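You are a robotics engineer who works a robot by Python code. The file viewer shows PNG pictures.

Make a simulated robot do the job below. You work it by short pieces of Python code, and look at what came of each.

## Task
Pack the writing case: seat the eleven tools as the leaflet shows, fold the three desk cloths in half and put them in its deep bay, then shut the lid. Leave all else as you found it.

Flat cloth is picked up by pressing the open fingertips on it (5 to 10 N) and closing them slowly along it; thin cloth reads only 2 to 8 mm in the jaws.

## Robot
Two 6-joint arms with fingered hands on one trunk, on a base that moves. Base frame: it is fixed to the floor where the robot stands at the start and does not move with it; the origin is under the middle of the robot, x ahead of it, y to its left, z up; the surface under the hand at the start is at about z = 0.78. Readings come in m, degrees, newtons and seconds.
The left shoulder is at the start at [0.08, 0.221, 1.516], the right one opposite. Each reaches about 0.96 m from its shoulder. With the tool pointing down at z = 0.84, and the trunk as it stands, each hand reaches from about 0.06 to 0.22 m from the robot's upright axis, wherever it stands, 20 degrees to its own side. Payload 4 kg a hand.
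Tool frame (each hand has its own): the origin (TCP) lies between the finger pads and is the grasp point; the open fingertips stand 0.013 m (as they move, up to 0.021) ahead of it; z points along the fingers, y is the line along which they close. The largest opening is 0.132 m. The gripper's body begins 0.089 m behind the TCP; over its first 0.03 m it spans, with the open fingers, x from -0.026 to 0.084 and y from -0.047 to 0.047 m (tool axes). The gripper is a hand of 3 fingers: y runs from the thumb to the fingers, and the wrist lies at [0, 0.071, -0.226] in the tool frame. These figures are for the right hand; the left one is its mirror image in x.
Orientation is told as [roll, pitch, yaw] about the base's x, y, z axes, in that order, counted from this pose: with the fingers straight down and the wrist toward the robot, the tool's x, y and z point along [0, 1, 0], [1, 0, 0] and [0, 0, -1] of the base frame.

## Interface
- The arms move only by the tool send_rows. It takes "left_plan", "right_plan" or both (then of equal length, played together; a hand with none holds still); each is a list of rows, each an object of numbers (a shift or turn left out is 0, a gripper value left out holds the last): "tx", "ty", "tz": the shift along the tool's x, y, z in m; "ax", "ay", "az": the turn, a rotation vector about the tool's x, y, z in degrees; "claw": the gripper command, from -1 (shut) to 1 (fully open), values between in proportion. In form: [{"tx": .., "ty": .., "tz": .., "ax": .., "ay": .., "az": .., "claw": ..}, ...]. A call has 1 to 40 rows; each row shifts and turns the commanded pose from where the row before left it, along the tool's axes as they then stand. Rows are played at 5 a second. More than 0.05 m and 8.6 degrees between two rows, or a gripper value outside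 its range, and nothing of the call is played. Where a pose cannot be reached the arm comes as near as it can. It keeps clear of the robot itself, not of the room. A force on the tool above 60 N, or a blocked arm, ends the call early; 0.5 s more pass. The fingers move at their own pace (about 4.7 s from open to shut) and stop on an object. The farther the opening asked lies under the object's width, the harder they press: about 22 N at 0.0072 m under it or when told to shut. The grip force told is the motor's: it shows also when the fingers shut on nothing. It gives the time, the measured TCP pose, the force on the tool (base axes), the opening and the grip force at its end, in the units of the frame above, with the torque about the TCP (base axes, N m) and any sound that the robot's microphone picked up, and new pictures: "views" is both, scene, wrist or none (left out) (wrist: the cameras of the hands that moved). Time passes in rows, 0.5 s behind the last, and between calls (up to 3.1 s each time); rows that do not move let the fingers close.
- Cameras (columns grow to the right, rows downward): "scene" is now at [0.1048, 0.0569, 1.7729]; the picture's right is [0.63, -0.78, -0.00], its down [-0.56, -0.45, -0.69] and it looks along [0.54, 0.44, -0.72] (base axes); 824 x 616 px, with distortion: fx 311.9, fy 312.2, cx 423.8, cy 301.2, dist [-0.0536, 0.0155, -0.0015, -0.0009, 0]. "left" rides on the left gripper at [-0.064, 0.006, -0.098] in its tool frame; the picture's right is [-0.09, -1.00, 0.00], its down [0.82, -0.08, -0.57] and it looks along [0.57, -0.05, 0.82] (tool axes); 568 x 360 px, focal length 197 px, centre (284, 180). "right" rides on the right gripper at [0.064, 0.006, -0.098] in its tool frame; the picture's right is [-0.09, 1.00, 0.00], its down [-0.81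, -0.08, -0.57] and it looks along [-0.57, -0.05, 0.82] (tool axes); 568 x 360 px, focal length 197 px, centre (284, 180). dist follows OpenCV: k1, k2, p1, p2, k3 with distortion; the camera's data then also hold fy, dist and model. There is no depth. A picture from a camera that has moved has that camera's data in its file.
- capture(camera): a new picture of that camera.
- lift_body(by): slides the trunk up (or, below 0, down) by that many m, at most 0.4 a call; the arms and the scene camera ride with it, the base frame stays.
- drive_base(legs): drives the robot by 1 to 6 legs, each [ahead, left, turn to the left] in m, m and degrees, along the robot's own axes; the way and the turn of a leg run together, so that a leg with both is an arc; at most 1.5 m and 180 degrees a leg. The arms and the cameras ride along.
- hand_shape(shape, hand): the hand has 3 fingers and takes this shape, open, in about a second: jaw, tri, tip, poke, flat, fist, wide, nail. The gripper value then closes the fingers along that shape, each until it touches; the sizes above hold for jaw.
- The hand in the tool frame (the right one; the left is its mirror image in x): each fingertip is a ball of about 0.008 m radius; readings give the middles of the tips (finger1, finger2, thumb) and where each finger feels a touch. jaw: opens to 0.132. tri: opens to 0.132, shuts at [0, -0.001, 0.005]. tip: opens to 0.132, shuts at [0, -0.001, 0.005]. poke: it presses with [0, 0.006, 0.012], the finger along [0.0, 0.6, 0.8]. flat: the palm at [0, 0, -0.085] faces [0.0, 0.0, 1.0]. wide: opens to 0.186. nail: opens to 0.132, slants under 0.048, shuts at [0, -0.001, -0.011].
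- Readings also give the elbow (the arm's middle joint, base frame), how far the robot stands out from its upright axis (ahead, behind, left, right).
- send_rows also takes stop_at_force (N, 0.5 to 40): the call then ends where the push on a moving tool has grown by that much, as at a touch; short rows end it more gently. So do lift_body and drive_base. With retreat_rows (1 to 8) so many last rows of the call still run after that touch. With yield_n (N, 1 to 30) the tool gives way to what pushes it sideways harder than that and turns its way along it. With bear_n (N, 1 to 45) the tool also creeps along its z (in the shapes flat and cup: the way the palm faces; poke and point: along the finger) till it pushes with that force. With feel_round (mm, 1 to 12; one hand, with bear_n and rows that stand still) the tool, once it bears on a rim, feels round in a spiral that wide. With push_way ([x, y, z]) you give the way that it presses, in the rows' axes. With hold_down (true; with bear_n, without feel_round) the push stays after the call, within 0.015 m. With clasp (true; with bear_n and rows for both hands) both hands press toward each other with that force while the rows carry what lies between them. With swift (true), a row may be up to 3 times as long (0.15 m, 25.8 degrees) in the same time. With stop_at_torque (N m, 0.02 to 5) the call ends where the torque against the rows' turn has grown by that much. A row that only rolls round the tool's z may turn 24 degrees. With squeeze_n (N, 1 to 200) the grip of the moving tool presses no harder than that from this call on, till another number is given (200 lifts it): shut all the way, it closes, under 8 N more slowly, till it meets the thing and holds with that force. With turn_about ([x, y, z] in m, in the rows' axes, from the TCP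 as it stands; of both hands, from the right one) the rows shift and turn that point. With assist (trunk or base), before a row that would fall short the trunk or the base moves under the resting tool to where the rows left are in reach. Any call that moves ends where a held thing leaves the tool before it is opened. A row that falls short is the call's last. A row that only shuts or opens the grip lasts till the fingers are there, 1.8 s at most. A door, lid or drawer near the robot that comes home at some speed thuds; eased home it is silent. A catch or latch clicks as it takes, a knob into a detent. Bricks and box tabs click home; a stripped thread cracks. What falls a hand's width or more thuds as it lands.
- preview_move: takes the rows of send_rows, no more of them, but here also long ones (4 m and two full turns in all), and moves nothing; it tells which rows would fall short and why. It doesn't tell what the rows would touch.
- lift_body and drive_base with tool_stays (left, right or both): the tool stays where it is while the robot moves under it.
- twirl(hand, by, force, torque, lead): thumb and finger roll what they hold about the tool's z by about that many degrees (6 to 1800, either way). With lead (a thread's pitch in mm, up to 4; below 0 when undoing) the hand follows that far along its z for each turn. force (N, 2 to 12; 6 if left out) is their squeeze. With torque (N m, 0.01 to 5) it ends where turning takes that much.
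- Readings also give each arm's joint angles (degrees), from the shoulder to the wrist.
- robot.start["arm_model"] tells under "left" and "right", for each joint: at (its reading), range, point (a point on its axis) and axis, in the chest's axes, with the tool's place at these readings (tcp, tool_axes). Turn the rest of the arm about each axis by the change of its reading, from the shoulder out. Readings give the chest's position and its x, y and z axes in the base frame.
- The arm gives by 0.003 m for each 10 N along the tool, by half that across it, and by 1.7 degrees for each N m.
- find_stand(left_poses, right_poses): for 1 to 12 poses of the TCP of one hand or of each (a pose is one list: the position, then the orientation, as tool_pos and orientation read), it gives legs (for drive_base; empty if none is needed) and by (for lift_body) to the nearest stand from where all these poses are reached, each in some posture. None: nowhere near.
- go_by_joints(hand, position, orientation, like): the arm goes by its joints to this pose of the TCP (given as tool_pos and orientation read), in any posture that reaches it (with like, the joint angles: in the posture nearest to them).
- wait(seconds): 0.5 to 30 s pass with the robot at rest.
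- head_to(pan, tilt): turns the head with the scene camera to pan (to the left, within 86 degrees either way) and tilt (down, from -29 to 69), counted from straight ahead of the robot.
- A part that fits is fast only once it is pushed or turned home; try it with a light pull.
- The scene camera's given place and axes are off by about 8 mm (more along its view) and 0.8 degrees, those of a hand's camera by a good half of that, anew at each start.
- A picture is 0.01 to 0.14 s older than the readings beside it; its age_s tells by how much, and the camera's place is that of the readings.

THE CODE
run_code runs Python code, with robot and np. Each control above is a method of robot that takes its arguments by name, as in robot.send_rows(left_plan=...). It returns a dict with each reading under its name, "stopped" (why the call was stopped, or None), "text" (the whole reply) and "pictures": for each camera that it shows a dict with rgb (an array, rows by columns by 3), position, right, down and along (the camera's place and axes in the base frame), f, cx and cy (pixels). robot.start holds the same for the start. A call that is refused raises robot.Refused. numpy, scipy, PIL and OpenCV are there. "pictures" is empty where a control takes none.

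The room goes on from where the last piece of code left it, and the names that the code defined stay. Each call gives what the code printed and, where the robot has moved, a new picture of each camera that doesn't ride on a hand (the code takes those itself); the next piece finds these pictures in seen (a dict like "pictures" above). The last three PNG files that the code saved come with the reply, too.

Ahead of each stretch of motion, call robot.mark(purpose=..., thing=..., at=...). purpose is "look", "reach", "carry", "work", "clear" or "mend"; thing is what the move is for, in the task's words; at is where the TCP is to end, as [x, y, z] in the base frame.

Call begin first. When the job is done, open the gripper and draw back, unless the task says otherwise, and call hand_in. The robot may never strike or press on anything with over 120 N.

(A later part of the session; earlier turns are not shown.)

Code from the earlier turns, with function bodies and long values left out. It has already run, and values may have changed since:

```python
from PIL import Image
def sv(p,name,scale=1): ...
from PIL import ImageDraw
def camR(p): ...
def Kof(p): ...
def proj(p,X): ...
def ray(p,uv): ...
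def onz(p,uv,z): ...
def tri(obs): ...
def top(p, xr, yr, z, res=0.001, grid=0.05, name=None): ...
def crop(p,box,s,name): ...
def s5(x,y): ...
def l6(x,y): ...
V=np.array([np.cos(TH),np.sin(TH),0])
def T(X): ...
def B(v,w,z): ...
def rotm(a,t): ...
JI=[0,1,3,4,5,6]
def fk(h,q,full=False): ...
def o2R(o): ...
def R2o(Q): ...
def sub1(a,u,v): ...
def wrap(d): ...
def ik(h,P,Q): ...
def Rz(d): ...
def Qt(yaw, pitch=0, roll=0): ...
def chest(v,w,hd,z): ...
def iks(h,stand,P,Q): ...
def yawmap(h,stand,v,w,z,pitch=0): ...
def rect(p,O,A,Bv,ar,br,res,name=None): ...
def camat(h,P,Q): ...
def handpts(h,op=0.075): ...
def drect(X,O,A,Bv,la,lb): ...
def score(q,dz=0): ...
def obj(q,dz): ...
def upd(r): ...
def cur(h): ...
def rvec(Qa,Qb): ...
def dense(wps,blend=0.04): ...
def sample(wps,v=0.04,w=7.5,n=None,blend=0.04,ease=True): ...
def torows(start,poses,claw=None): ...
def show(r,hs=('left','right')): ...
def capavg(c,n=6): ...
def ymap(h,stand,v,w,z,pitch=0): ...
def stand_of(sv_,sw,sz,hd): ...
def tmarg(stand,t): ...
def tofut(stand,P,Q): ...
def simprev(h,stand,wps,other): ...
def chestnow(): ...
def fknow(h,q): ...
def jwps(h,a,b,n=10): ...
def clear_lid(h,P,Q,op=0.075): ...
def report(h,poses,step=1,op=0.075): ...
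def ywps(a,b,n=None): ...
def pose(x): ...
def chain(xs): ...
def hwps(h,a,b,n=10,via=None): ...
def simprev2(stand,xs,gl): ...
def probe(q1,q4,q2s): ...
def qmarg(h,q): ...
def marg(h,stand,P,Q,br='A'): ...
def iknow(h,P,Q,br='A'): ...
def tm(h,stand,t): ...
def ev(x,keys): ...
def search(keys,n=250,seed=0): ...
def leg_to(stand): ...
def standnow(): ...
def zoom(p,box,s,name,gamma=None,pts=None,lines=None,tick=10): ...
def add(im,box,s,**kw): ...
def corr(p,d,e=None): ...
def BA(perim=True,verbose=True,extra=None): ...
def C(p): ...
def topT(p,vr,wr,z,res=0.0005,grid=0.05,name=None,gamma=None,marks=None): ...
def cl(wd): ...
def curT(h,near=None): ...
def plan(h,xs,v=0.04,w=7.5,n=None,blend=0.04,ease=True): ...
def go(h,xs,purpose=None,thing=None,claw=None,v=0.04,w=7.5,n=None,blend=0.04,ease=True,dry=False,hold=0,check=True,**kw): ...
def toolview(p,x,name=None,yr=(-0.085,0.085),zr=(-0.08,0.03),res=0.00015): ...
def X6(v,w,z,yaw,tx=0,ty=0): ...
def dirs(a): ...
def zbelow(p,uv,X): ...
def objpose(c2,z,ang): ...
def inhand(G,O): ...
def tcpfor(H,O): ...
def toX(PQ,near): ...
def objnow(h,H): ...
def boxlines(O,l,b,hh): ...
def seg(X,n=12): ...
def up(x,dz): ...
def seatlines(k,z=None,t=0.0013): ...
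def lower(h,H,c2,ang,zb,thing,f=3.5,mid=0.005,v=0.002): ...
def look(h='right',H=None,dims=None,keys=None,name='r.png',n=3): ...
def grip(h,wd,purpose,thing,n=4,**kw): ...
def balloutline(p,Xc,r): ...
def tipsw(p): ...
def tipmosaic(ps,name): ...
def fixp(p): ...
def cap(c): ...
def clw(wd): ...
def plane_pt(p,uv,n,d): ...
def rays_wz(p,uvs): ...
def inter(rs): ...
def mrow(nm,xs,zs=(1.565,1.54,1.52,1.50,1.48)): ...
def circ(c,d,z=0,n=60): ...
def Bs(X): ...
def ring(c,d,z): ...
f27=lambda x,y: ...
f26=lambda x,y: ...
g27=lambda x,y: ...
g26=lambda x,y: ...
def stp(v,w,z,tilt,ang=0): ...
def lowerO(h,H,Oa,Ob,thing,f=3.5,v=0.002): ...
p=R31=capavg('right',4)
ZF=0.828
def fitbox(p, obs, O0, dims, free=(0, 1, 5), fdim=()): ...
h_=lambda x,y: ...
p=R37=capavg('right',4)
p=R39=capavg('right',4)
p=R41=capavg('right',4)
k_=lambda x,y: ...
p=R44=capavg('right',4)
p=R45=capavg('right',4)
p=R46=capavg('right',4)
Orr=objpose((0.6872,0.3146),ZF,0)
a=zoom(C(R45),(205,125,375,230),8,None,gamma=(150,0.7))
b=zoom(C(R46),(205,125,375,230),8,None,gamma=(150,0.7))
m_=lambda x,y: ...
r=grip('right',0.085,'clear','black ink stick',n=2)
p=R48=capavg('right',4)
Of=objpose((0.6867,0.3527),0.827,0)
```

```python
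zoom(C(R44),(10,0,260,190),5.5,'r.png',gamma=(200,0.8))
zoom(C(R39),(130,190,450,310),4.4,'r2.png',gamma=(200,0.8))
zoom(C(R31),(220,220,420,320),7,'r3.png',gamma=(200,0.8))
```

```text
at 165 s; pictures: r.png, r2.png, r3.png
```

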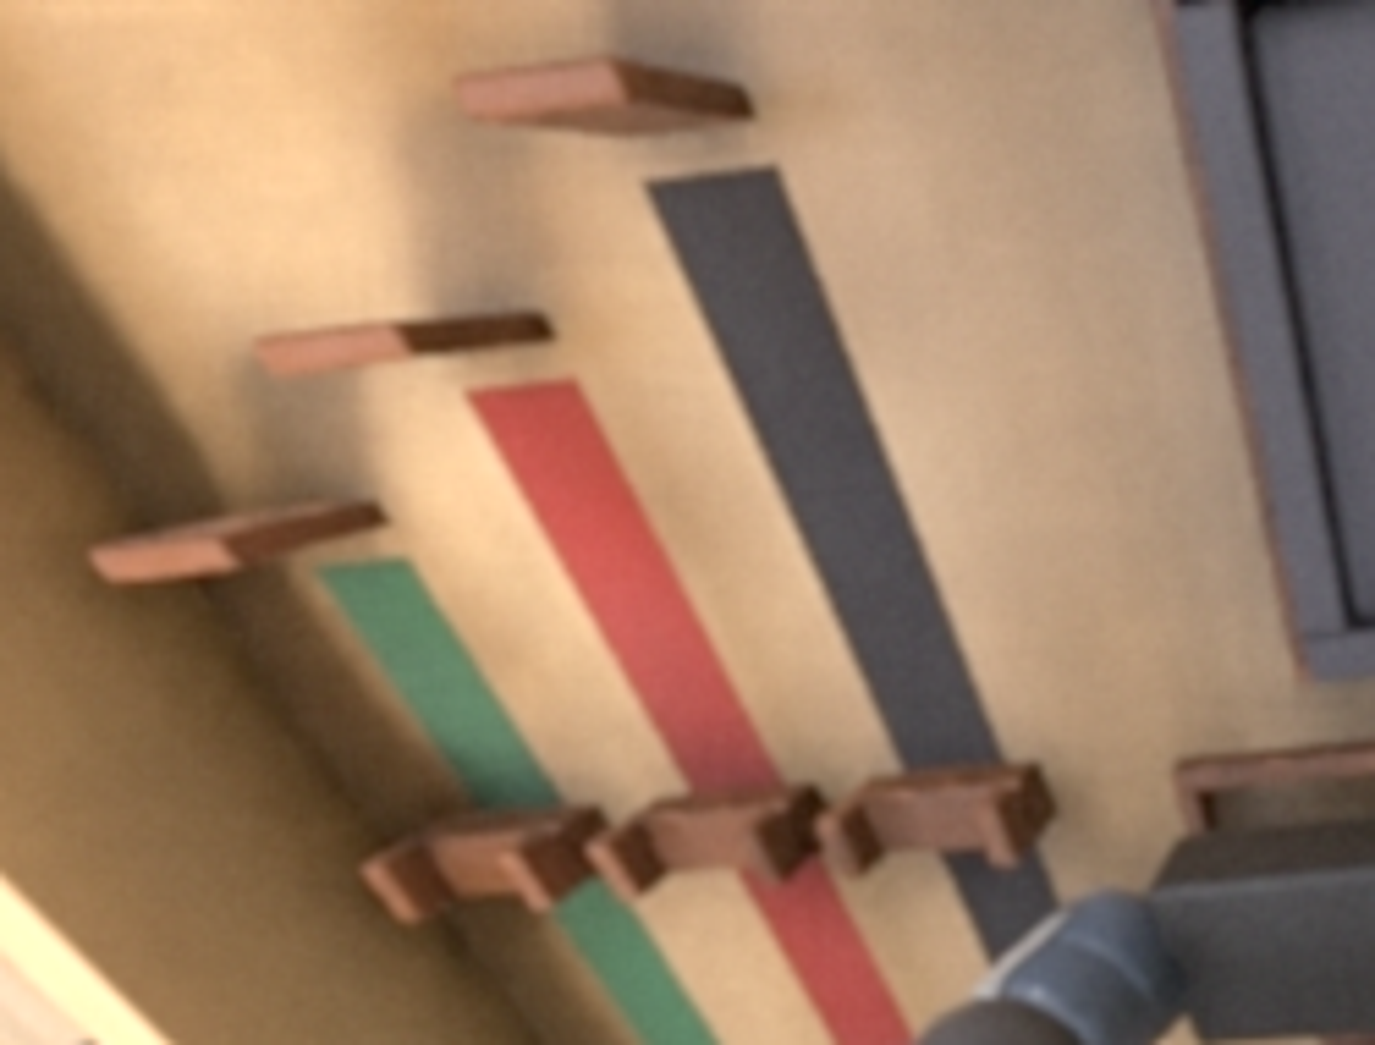

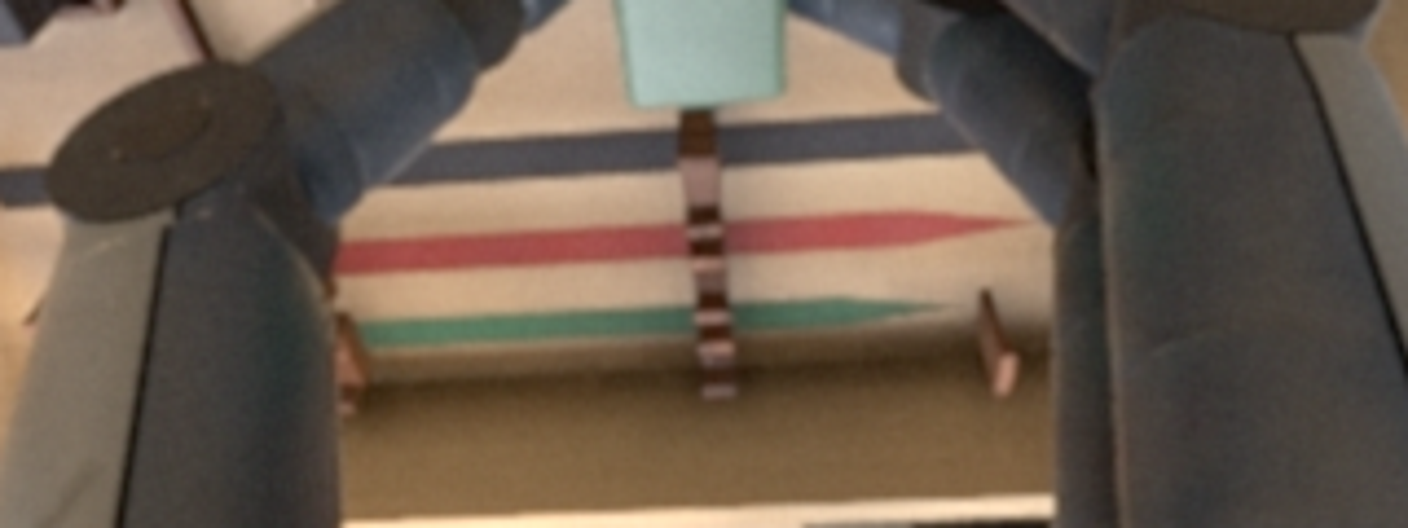

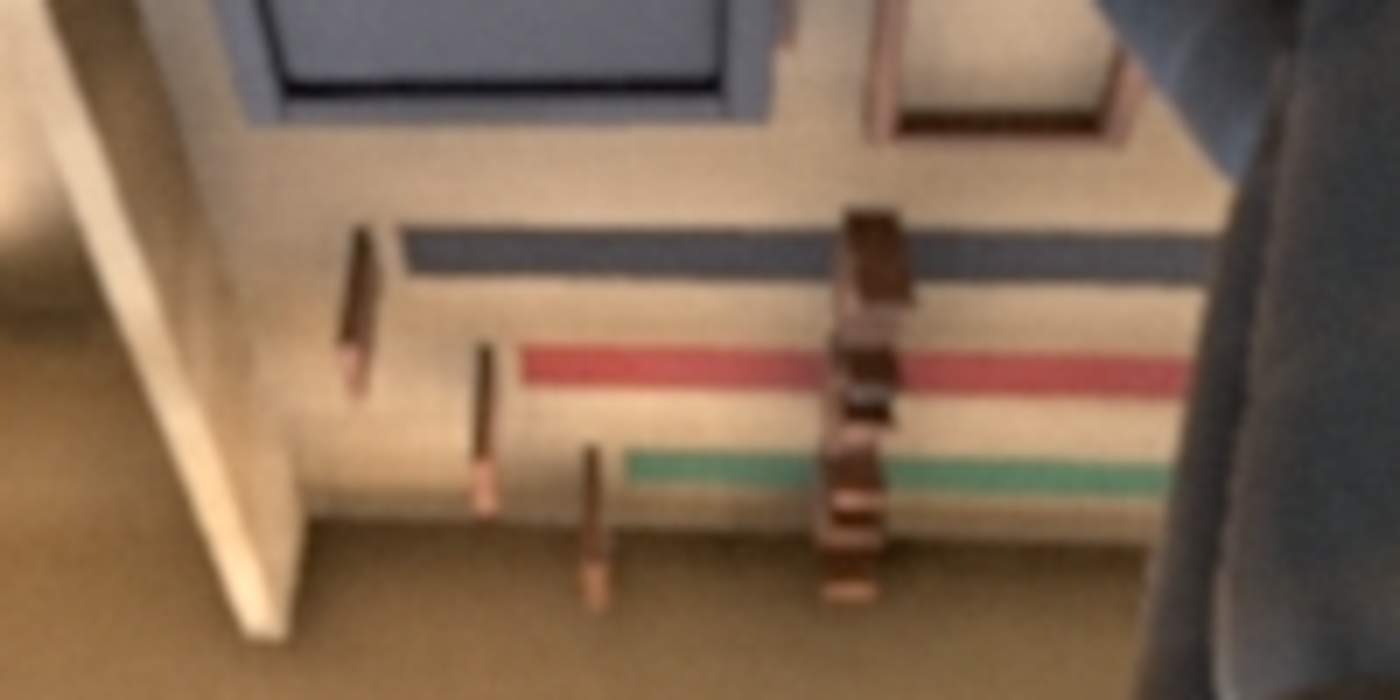

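```python
n44=lambda x,y:(10+x/5.5,y/5.5)
def fl(p,uv,z): return T(np.ravel(onz(p,uv,z)))
def height(p,uv,vw):
    zs=np.arange(0.82,0.87,0.0002);e=[np.linalg.norm(fl(p,uv,z)[:2]-vw[:2]) for z in zs];i=np.argmin(e);return round(zs[i],4),round(e[i],4)
c44=C(R44)
for z in (0.827,):
  for nm,uv in dict(kL=(643,185),kR=(778,166),rL=(467,395),rR=(577,378),gL=(315,570),gR=(408,556),kStopBot=(755,116),rStopBot=(555,336),gStopBot=(389,521),kCrFarBot=(1038,764),rCrFarBot=(812,785),gCrFarBot=(598,806),kCrFarBot2=(1056,808)).items(): print(nm,fl(c44,n44(*uv),z))
print('stop top',height(c44,n44(630,106),fl(c44,n44(755,116),.827)),height(c44,n44(413,355),fl(c44,n44(555,336),.827)),height(c44,n44(242,568),fl(c44,n44(389,521),.827)))
print('cradle top',height(c44,n44(1000,808),fl(c44,n44(1038,764),.827)),height(c44,n44(752,828),fl(c44,n44(812,785),.827)),height(c44,n44(518,850),fl(c44,n44(598,806),.827)))
I=topT(c44,(0.53,0.66),(0.34,0.46),0.8485,res=0.00012,grid=0.005,name='t.png',gamma=(200,0.8))
```

```text
kL [0.6057 0.4307 0.827 ]
kR [0.6195 0.4308 0.827 ]
rL [0.5771 0.4154 0.827 ]
rR [0.5897 0.4157 0.827 ]
gL [0.548  0.4002 0.827 ]
gR [0.5598 0.4006 0.827 ]
kStopBot [0.6191 0.4346 0.827 ]
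rStopBot [0.5896 0.4196 0.827 ]
gStopBot [0.5602 0.4044 0.827 ]
kCrFarBot [0.6234 0.3686 0.827 ]
rCrFarBot [0.593  0.3687 0.827 ]
gCrFarBot [0.5636 0.3687 0.827 ]
kCrFarBot2 [0.6236 0.3624 0.827 ]
stop top (np.float64(0.845), np.float64(0.0007)) (np.float64(0.845), np.float64(0.0004)) (np.float64(0.845), np.float64(0.0008))
cradle top (np.float64(0.84), np.float64(0.0001)) (np.float64(0.8402), np.float64(0.0003)) (np.float64(0.8404), np.float64(0.0005))
at 165 s; pictures: t.png
```

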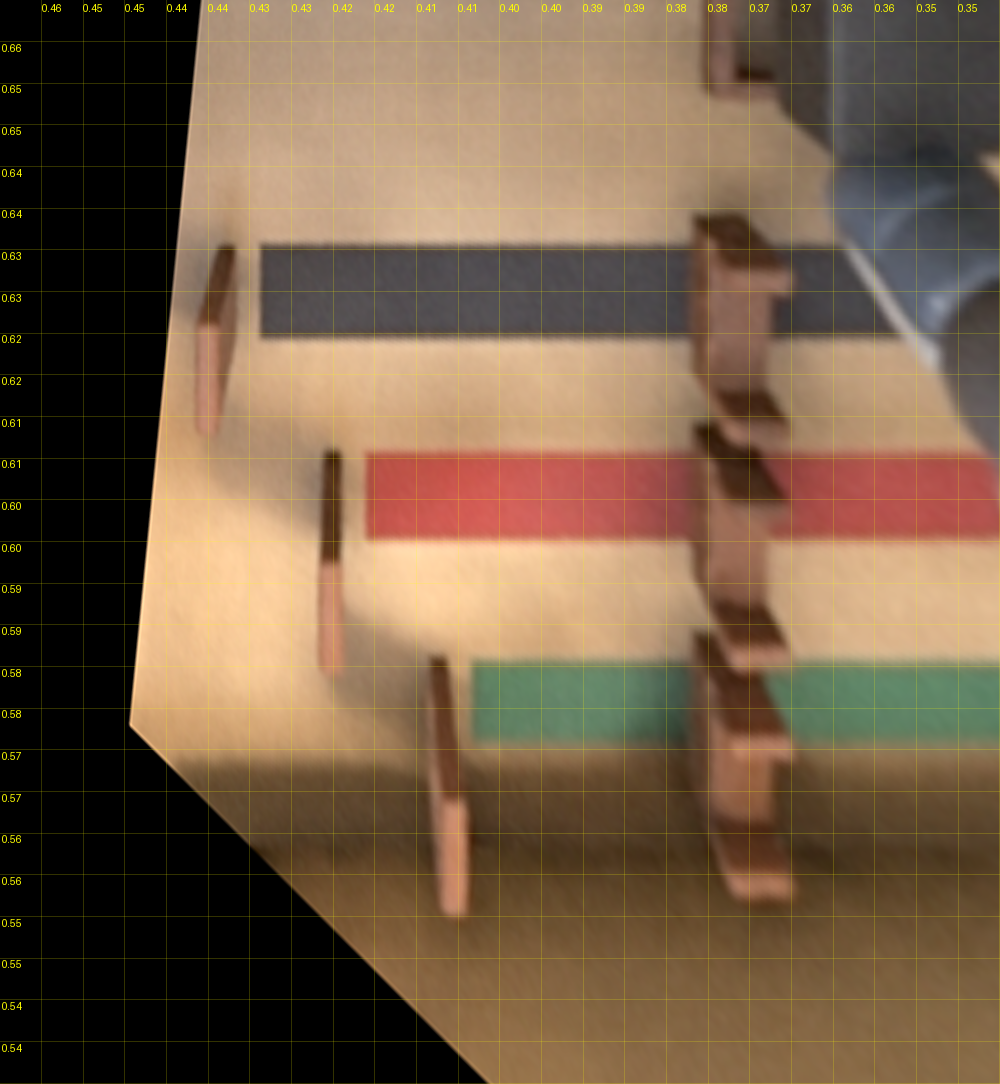

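```python
def topG(p,vr,wr,z,res,grid,name=None,gamma=None,marks=None):
    I=topT(p,vr,wr,z,res=res,grid=0,gamma=gamma,marks=marks);D=ImageDraw.Draw(I,'RGBA')
    for x in np.arange(np.ceil(vr[0]/grid-1e-6)*grid,vr[1],grid):
        r=(vr[1]-x)/res;D.line([(0,r),(I.width,r)],fill=(255,255,0,45));D.text((2,r),'%.3f'%x,fill=(255,255,0,255))
    for y in np.arange(np.ceil(wr[0]/grid-1e-6)*grid,wr[1],grid):
        c=(wr[1]-y)/res;D.line([(c,0),(c,I.height)],fill=(255,255,0,45));D.text((c,2),'%.3f'%y,fill=(255,255,0,255))
    if name:I.save(name)
    return I
a=topG(c44,(0.535,0.635),(0.35,0.385),0.8402,0.0001,0.005,gamma=(200,0.8))
b=topG(c44,(0.535,0.635),(0.25,0.29),0.8402,0.0001,0.005,gamma=(200,0.8))
c=topG(c44,(0.535,0.635),(0.17,0.23),0.827,0.0001,0.005,gamma=(200,0.8))
I=Image.new('RGB',(a.width+b.width+c.width,a.height));I.paste(a,(0,0));I.paste(b,(a.width,0));I.paste(c,(a.width+b.width,0));I.save('t.png')
topG(C(R39),(0.535,0.635),(0.17,0.30),0.828,0.0001,0.005,'t2.png',gamma=(200,0.8))
zoom(C(R41),(150,170,310,330),7,'r.png',gamma=(170,0.7))
```

```text
at 165 s; pictures: t.png, t2.png, r.png
```

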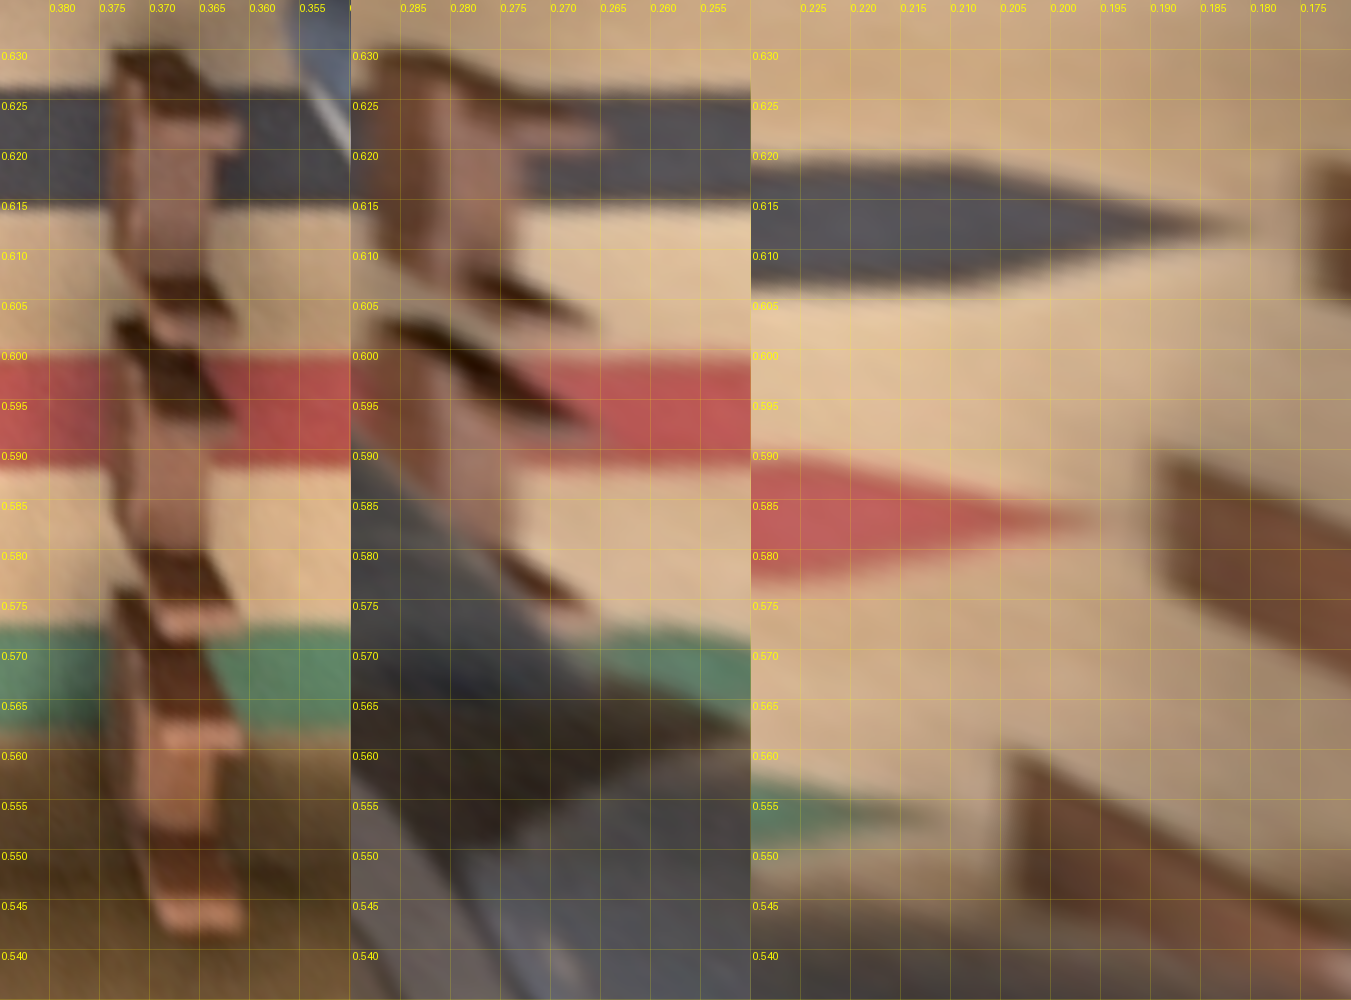

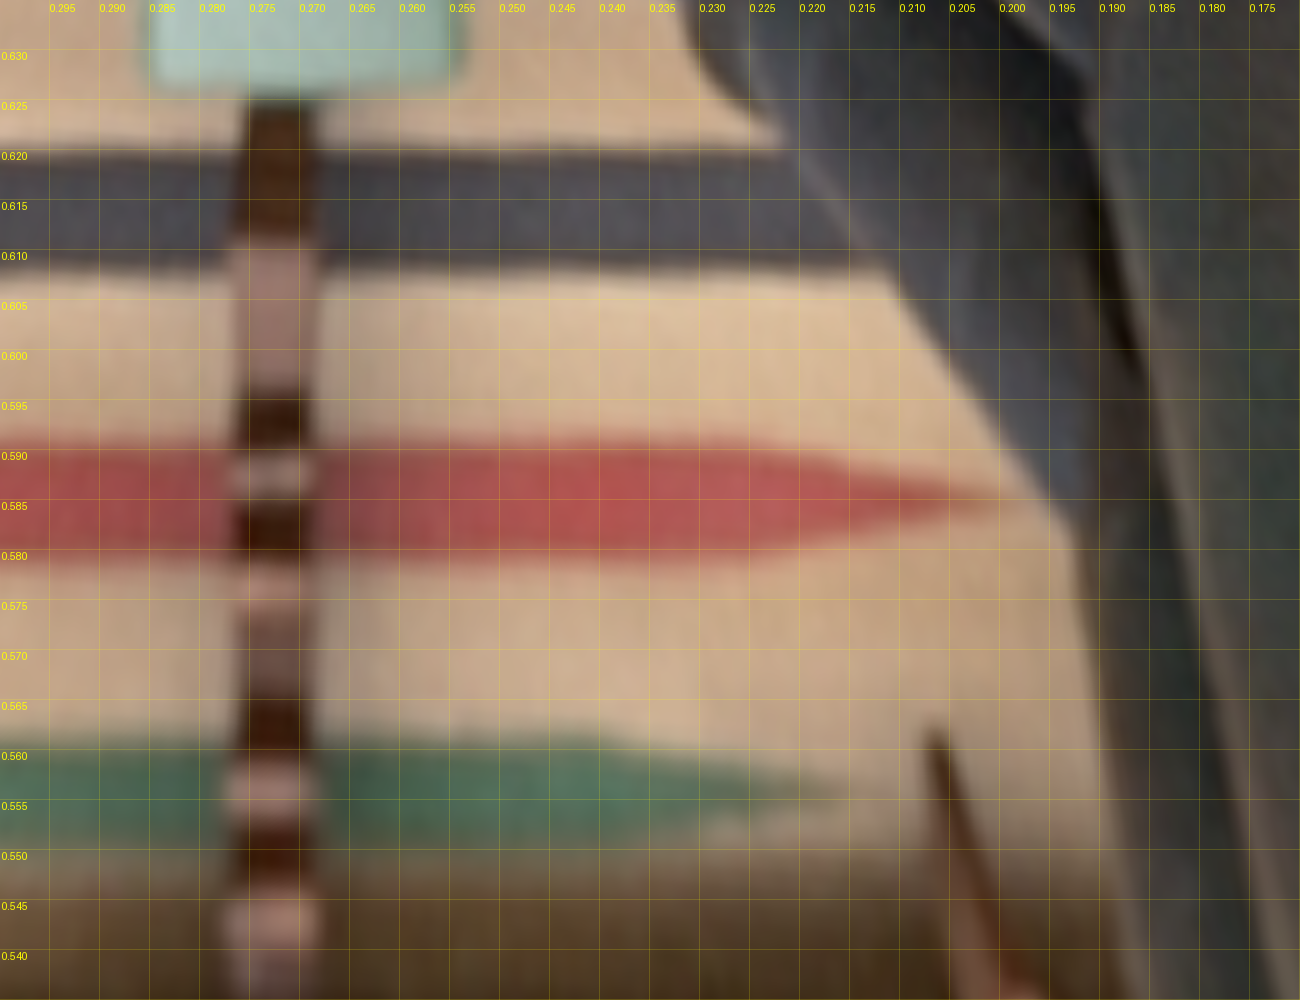

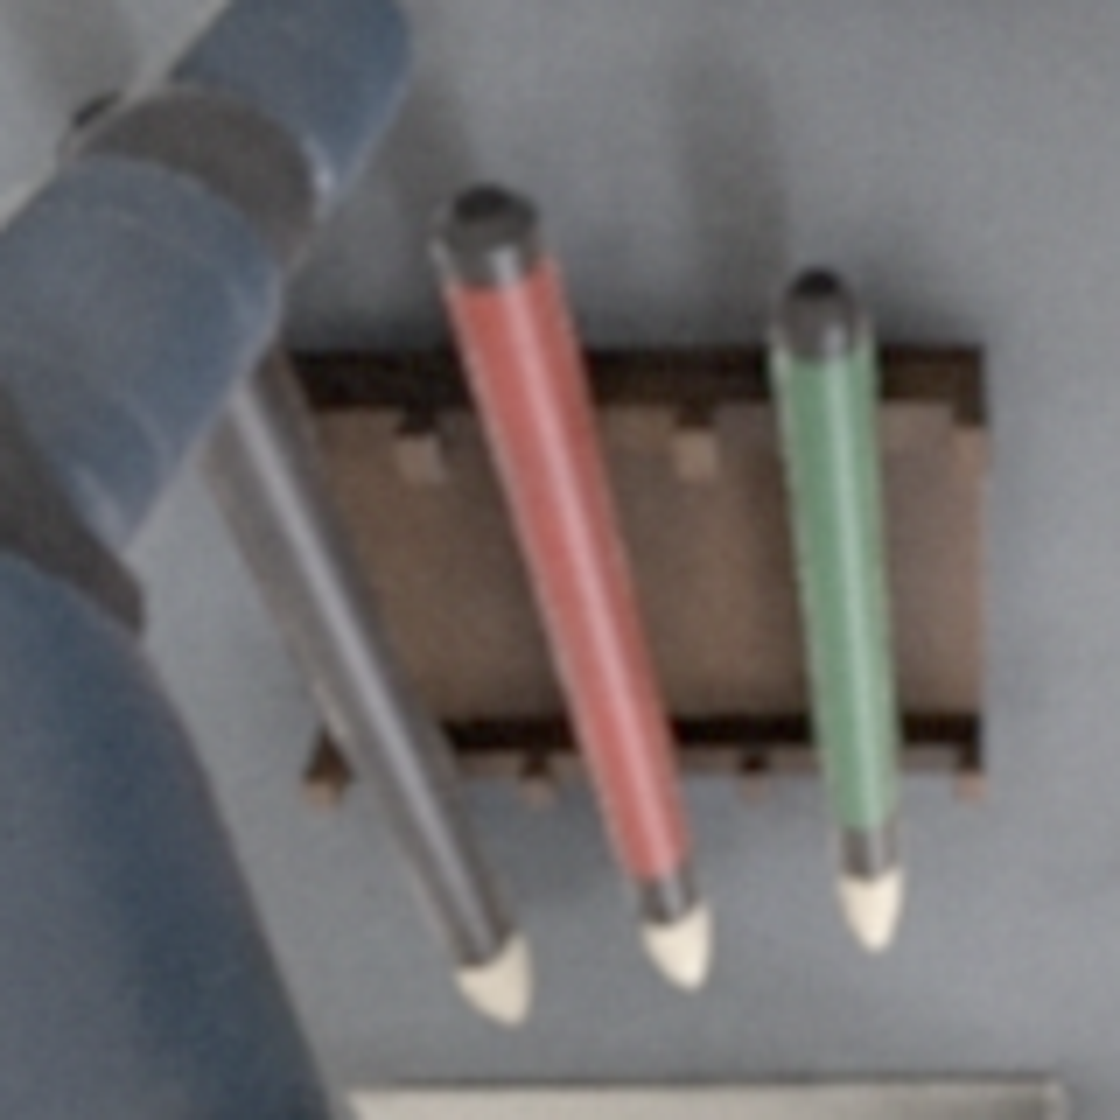

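```python
print(X6(0.556,0.305,0.85,0,20,0),Qt(0,20,0)[:,2]@V)
for yaw in (0,180):
  for pit in (0,10,20,25,30,35):
    out=[]
    for ro in (-10,0,10):
      for z in (0.848,0.89):
        m,q=iknow('right',*pose((0.558,0.305,z,yaw,pit,ro)));out.append(round(m,1))
    m,q=iknow('right',*pose((0.558,0.305,0.848,yaw,pit,0)))
    print(yaw,pit,out,None if q is None else q[JI].round(0))
for pit in (0,-10,-20):
  for v_ in (0.896,0.9356,0.9753):
    m,q=iknow('right',*pose((v_,-0.15,0.803,0,pit)));print('pick0',pit,v_,round(m,1),None if q is None else q[JI].round(0))
```

```text
[ 0.556  0.305  0.85   0.    20.     0.   ] -0.34202014332566866
0 0 [np.float64(10.3), np.float64(3.9), np.float64(14.1), np.float64(8.2), np.float64(18.8), np.float64(13.2)] [ -51.    6.   76.   36. -101.   64.]
0 10 [np.float64(6.6), np.float64(0.3), np.float64(9.5), np.float64(3.9), np.float64(13.3), np.float64(8.2)] [ -47.   10.   69.   43. -106.   60.]
0 20 [np.float64(3.9), np.float64(-2.8), np.float64(5.5), np.float64(0.1), np.float64(8.5), np.float64(3.7)] [ -43.   15.   58.   49. -109.   56.]
0 25 [np.float64(3.4), np.float64(-4.0), np.float64(4.0), np.float64(-1.6), np.float64(6.4), np.float64(1.7)] [ -41.   19.   51.   51. -111.   53.]
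0 30 [np.float64(-0.4), np.float64(-5.0), np.float64(2.9), np.float64(-3.1), np.float64(4.6), np.float64(-0.2)] [ -40.   23.   42.   53. -112.   50.]
0 35 [-99, np.float64(-5.2), np.float64(3.2), np.float64(-4.4), np.float64(3.2), np.float64(-1.9)] [ -39.   29.   28.   53. -112.   44.]
180 0 [np.float64(28.3), np.float64(22.7), np.float64(35.1), np.float64(29.5), np.float64(38.1), np.float64(38.1)] [-70.   0.  83. -40. -80. -93.]
180 10 [np.float64(29.8), np.float64(23.5), np.float64(36.4), np.float64(30.1), np.float64(44.7), np.float64(38.5)] [ -64.    1.   84.  -29.  -79. -100.]
180 20 [np.float64(30.5), np.float64(23.6), np.float64(36.5), np.float64(29.7), np.float64(44.3), np.float64(37.5)] [ -58.    3.   82.  -19.  -79. -108.]
180 25 [np.float64(30.6), np.float64(23.5), np.float64(36.2), np.float64(29.2), np.float64(43.6), np.float64(36.6)] [ -55.    5.   80.  -14.  -79. -111.]
180 30 [np.float64(30.7), np.float64(23.3), np.float64(35.8), np.float64(28.6), np.float64(42.7), np.float64(35.5)] [ -53.    6.   77.   -9.  -79. -114.]
180 35 [np.float64(30.8), np.float64(23.1), np.float64(35.3), np.float64(27.9), np.float64(41.6), np.float64(34.4)] [ -50.    8.   74.   -4.  -80. -117.]
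pick0 0 0.896 -99 None
pick0 0 0.9356 -99 None
pick0 0 0.9753 -99 None
pick0 -10 0.896 17.0 [ 22.  24.  44.  -5. -98.  -9.]
pick0 -10 0.9356 -99 None
pick0 -10 0.9753 -99 None
pick0 -20 0.896 22.1 [ 23.  15.  58.  -4. -93. -11.]
pick0 -20 0.9356 19.1 [ 22.  24.  45.  -3. -89.  -9.]
pick0 -20 0.9753 1.2 [ 21.  38.  20.  -3. -77.  -8.]
at 165 s; pictures: none, as the robot has not moved
```

```python
a=topG(C(R41),(0.86,1.01),(-0.30,0.0),0.799,0.00024,0.01,gamma=(170,0.7))
b=topG(C(R37),(0.86,1.01),(-0.30,0.0),0.799,0.00024,0.01,gamma=(170,0.7))
I=Image.new('RGB',(a.width,a.height*2));I.paste(a,(0,0));I.paste(b,(0,a.height));I.save('t.png')
```

```text
at 165 s; pictures: t.png
```

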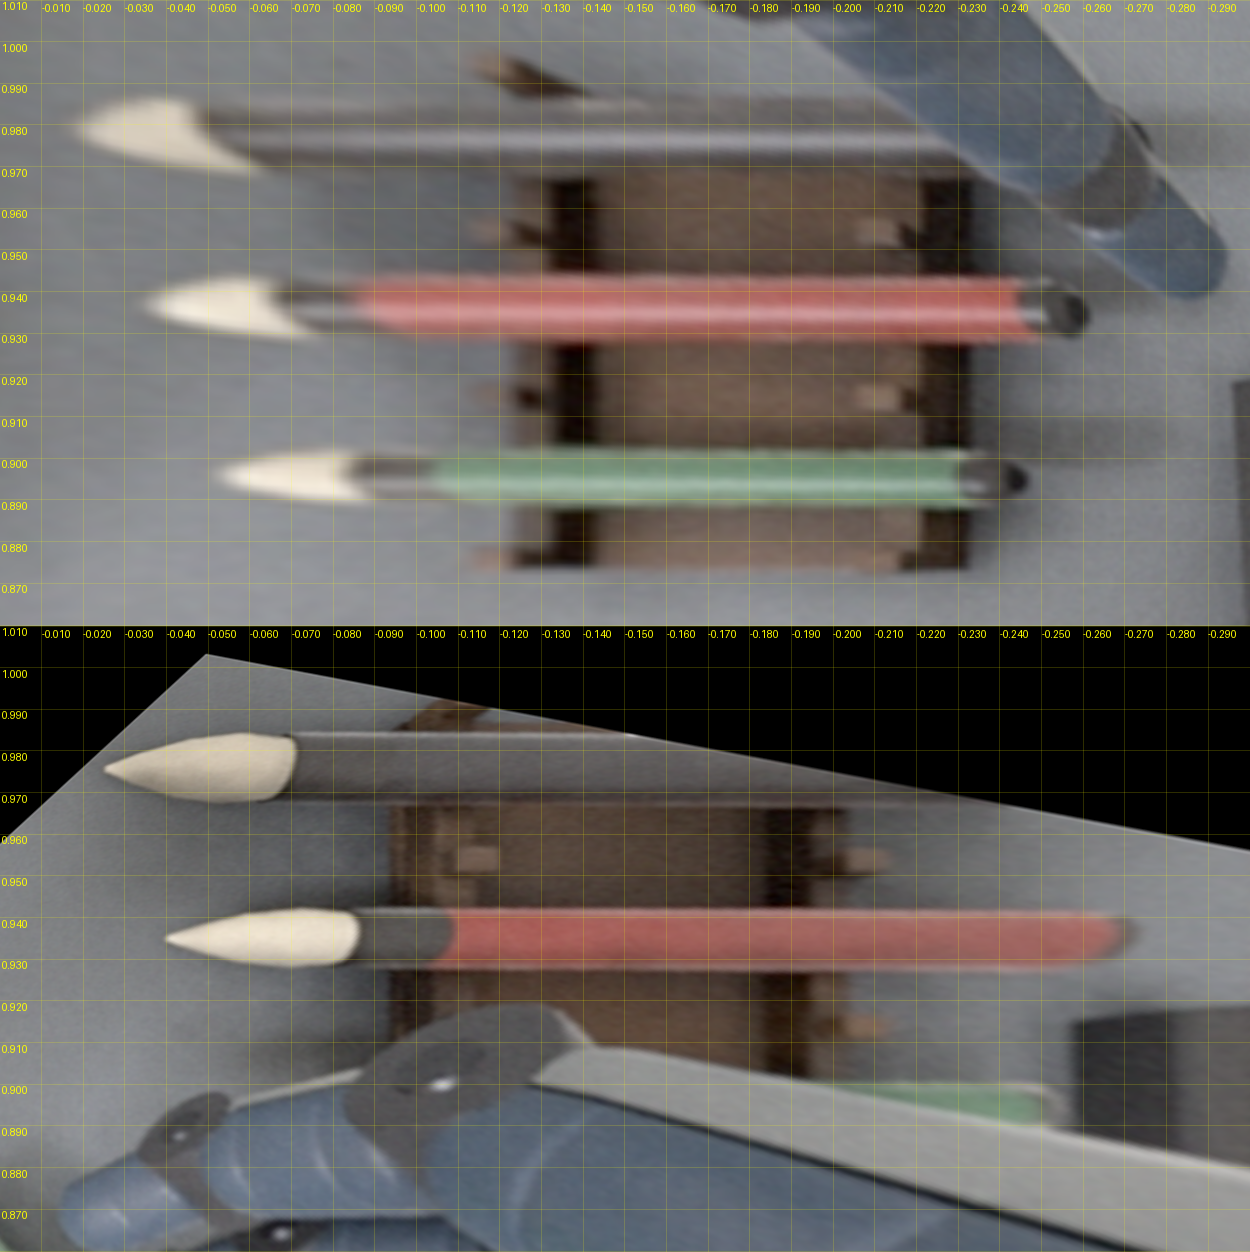

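```python
path=[(0.6865,0.3503,0.885,-1),(0.692,0.28,0.902,-18),(0.725,0.09,0.902,-76),(0.83,-0.10,0.88,-150),(0.895,-0.149,0.838,-180)]
ps=go('right',path,dry=True,v=0.045,w=8.2)
r=go('right',path,'reach','green brush',v=0.045,w=8.2,claw=lambda i,n: cl(0.085) if i<2 else cl(0.024))
p=R49=capavg('right',4)
zoom(C(p),(0,0,568,360),2.5,'r.png',gamma=(190,0.75))
topG(C(p),(0.86,1.01),(-0.30,0.0),0.799,0.00022,0.01,'t.png',gamma=(170,0.7))
s=capavg('scene',3)
zoom(C(s),(250,270,470,410),6,'s.png',gamma=(200,0.8))
```

```text
0 [0.686 0.35  0.865] [ 0. -0. -1.] m13 [ -41.   25.   53.   32. -102.   53.] [0.065 0.851 0.289]
2 [0.69  0.301 0.897] [  0.   0. -13.] m8 [ -36.   15.   73.   36. -107.   66.] [0.069 0.883 0.225]
4 [0.698 0.245 0.902] [  0.   0. -29.] m11 [ -29.    6.   85.   38. -104.   75.] [0.07  0.888 0.151]
6 [0.707 0.193 0.902] [  0.   0. -44.] m15 [ -22.   -0.   93.   40. -100.   83.] [0.072 0.888 0.084]
8 [0.716 0.142 0.902] [  0.   0. -60.] m20 [-14.  -5.  99.  40. -95.  89.] [0.066 0.888 0.02 ]
10 [0.726 0.091 0.902] [  0.   0. -76.] m24 [ -5. -10. 103.  40. -91.  94.] [ 0.066  0.888 -0.038]
12 [0.747 0.05  0.897] [  0.   0. -92.] m11 [  3. -11. 103.  39. -85. 100.] [ 0.092  0.883 -0.081]
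14 [0.769 0.01  0.893] [   0.    0. -107.] m12 [  9. -10. 102.  38. -79. 106.] [ 0.096  0.879 -0.118]
16 [ 0.792 -0.031  0.888] [   0.    0. -123.] m13 [ 15.  -9. 100.  36. -72. 114.] [ 0.09   0.874 -0.15 ]
18 [ 0.814 -0.071  0.883] [   0.    0. -139.] m14 [ 20.  -8.  98.  32. -66. 123.] [ 0.106  0.869 -0.178]
20 [ 0.84  -0.107  0.874] [   0.    0. -154.] m18 [ 23.  -4.  93.  27. -58. 135.] [ 0.142  0.86  -0.198]
22 [ 0.874 -0.133  0.852] [   0.    0. -170.] m21 [ 23.   1.  83.  18. -48. 151.] [ 0.17   0.838 -0.221]
24 [ 0.895 -0.149  0.838] [   0.    0. -180.] m9 [ 24.   5.  77.  11. -43. 163.] [ 0.182  0.824 -0.237]
25 every row is in reach
right fingertips at the last pose, as now bent (base frame): [[0.841, 0.177, 0.832], [0.832, 0.2, 0.833], [0.931, 0.228, 0.834]]
t=171.2 stopped=None
  right [ 0.8952 -0.1486  0.8382] ori(tab) [  -0.2   -0.1 -179.7] F [-0.3 -1.  -0.1] w 0.0235 g 0.0 q [24.1, 3.6, 0.0, 77.8, 12.3, -42.8, 161.3]
   > right joints allow a turn about the tool's z of: [0.0, -340.0]
at 171 s; pictures: scene, r.png, t.png, s.png
```

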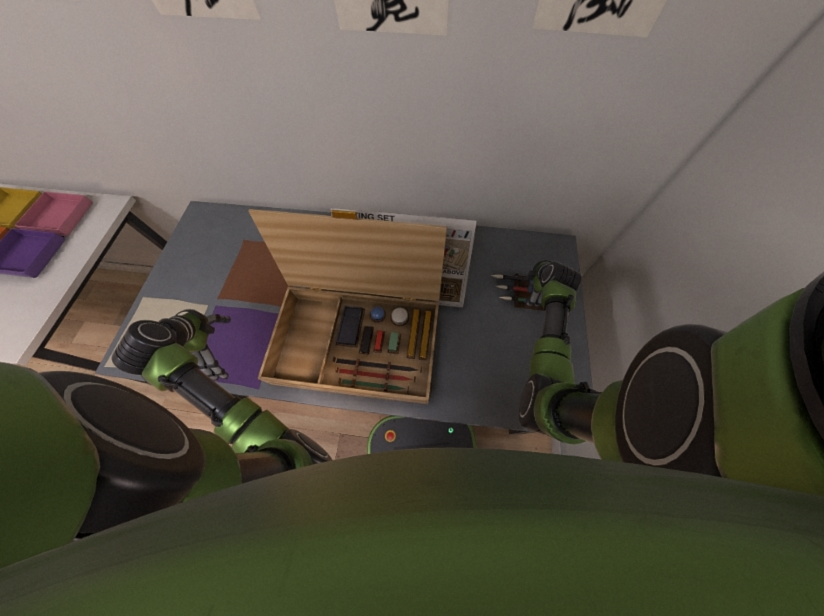

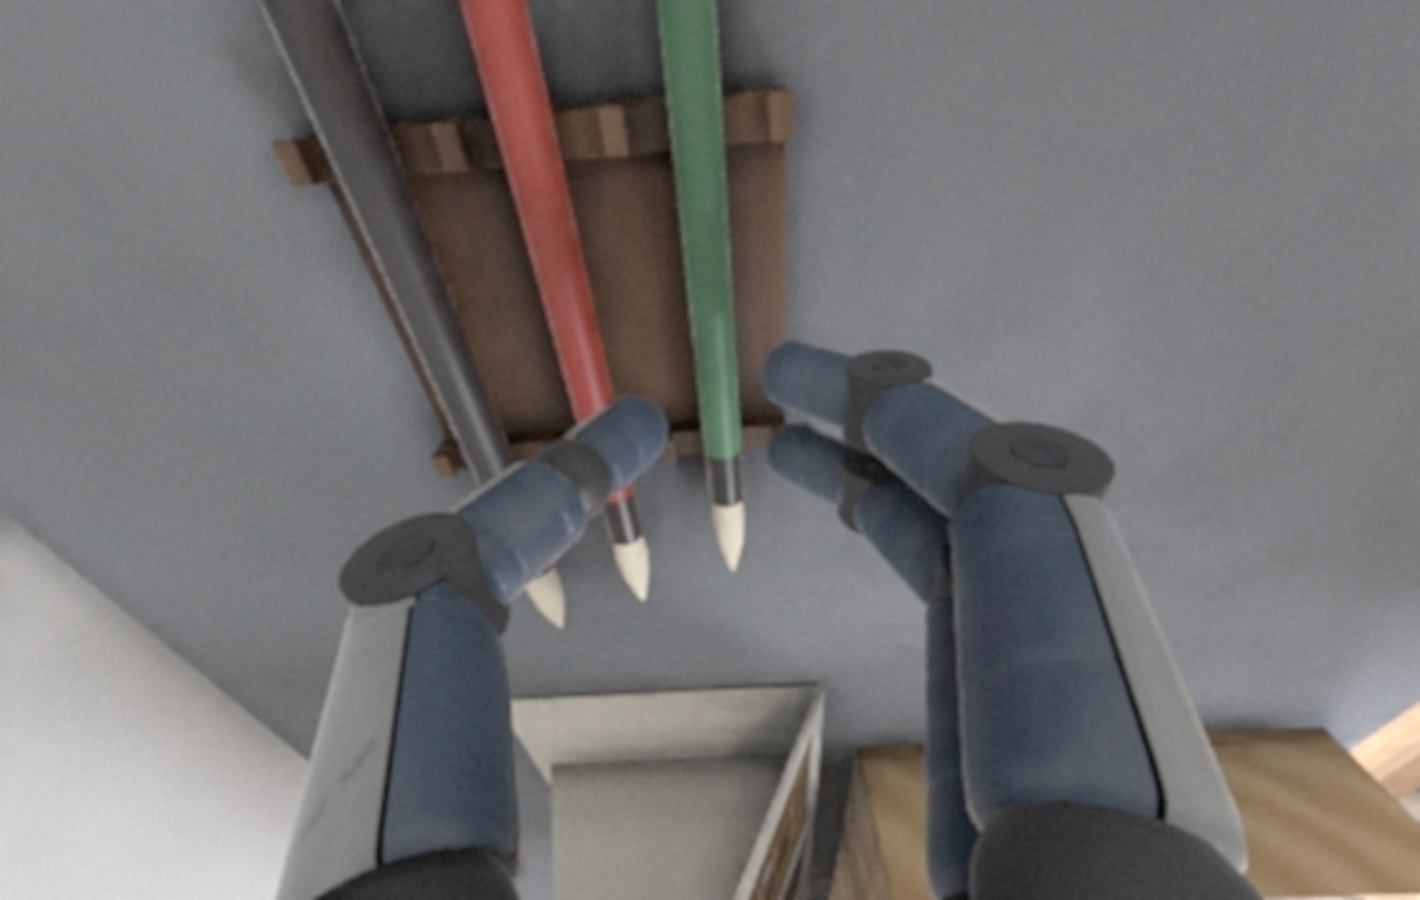

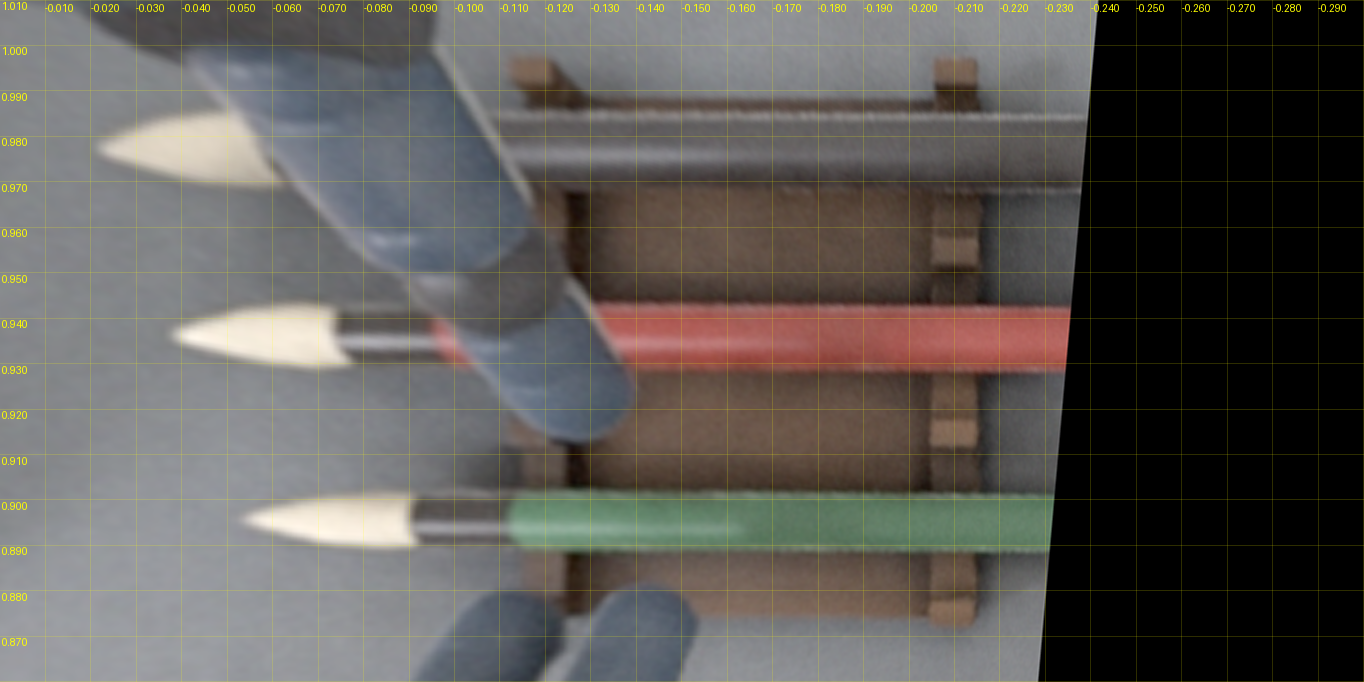

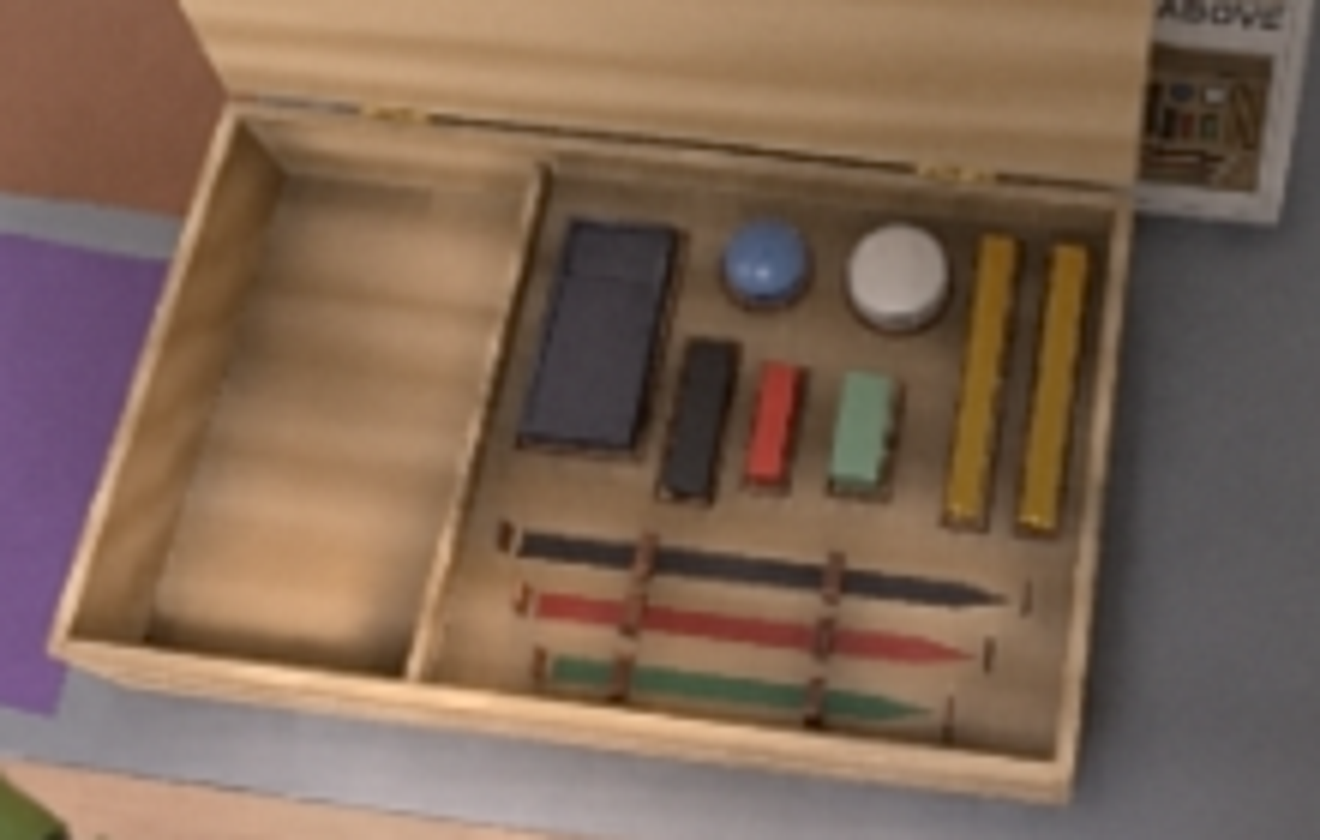

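```python
r=go('right',[(0.8955,-0.160,0.822,-180),(0.8955,-0.162,0.8032,-180)],'reach','green brush',claw=cl(0.024),v=0.012)
r=grip('right',0,'reach','green brush',n=4,squeeze_n=8)
p=R50=capavg('right',4)
def brushlines(O,tip,butt,d):
    # O: pose whose x axis runs to the tip; origin on the axis
    ax=O[0]+np.array([[butt,0,0],[tip,0,0]])@O[1].T
    a=np.linspace(0,2*np.pi,30)
    out=[seg(ax)]
    for x in (butt,0,tip-0.04): out.append(O[0]+np.c_[np.full(30,x),d/2*np.cos(a),d/2*np.sin(a)]@O[1].T)
    return out
Ob=objpose((0.8954,-0.162),0.799,90)
zoom(C(p),(130,0,440,290),3.8,'r.png',gamma=(190,0.75),lines=brushlines(Ob,0.108,-0.082,0.0125))
```

```text
t=172.6 stopped=None
  right [ 0.895  -0.1623  0.8034] ori(tab) [  0.3  -0.1 179.8] F [-0.3 -1.   0.6] w 0.0235 g 0.0 q [25.7, 5.9, 0.0, 68.9, 14.6, -36.6, 157.4]
   > right joints allow a turn about the tool's z of: [0.0, -130.0]
t=174.4 stopped=None
  right [ 0.8948 -0.1622  0.8028] ori(tab) [  0.3  -0.1 179.8] F [-0.4 -0.7  1. ] w 0.0087 g 7.9 q [25.7, 5.9, 0.0, 68.8, 14.6, -36.4, 157.3]
   > left_mean force: [-0.36, 0.3, 0.82]
   > right_mean force: [-0.08, -0.84, 1.01]
   > right_touch: [[0.0123, 0.0068, 0.0057], [-0.0107, 0.0052, 0.0058], [0.0002, -0.0049, 0.0042]]
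   > right joints allow a turn about the tool's z of: [0.0, -130.0]
[[0.012, 0.0133, 0.0053], [-0.0124, 0.0118, 0.0052], [0.0005, -0.0128, 0.0043]]
at 174 s; pictures: scene, r.png
```

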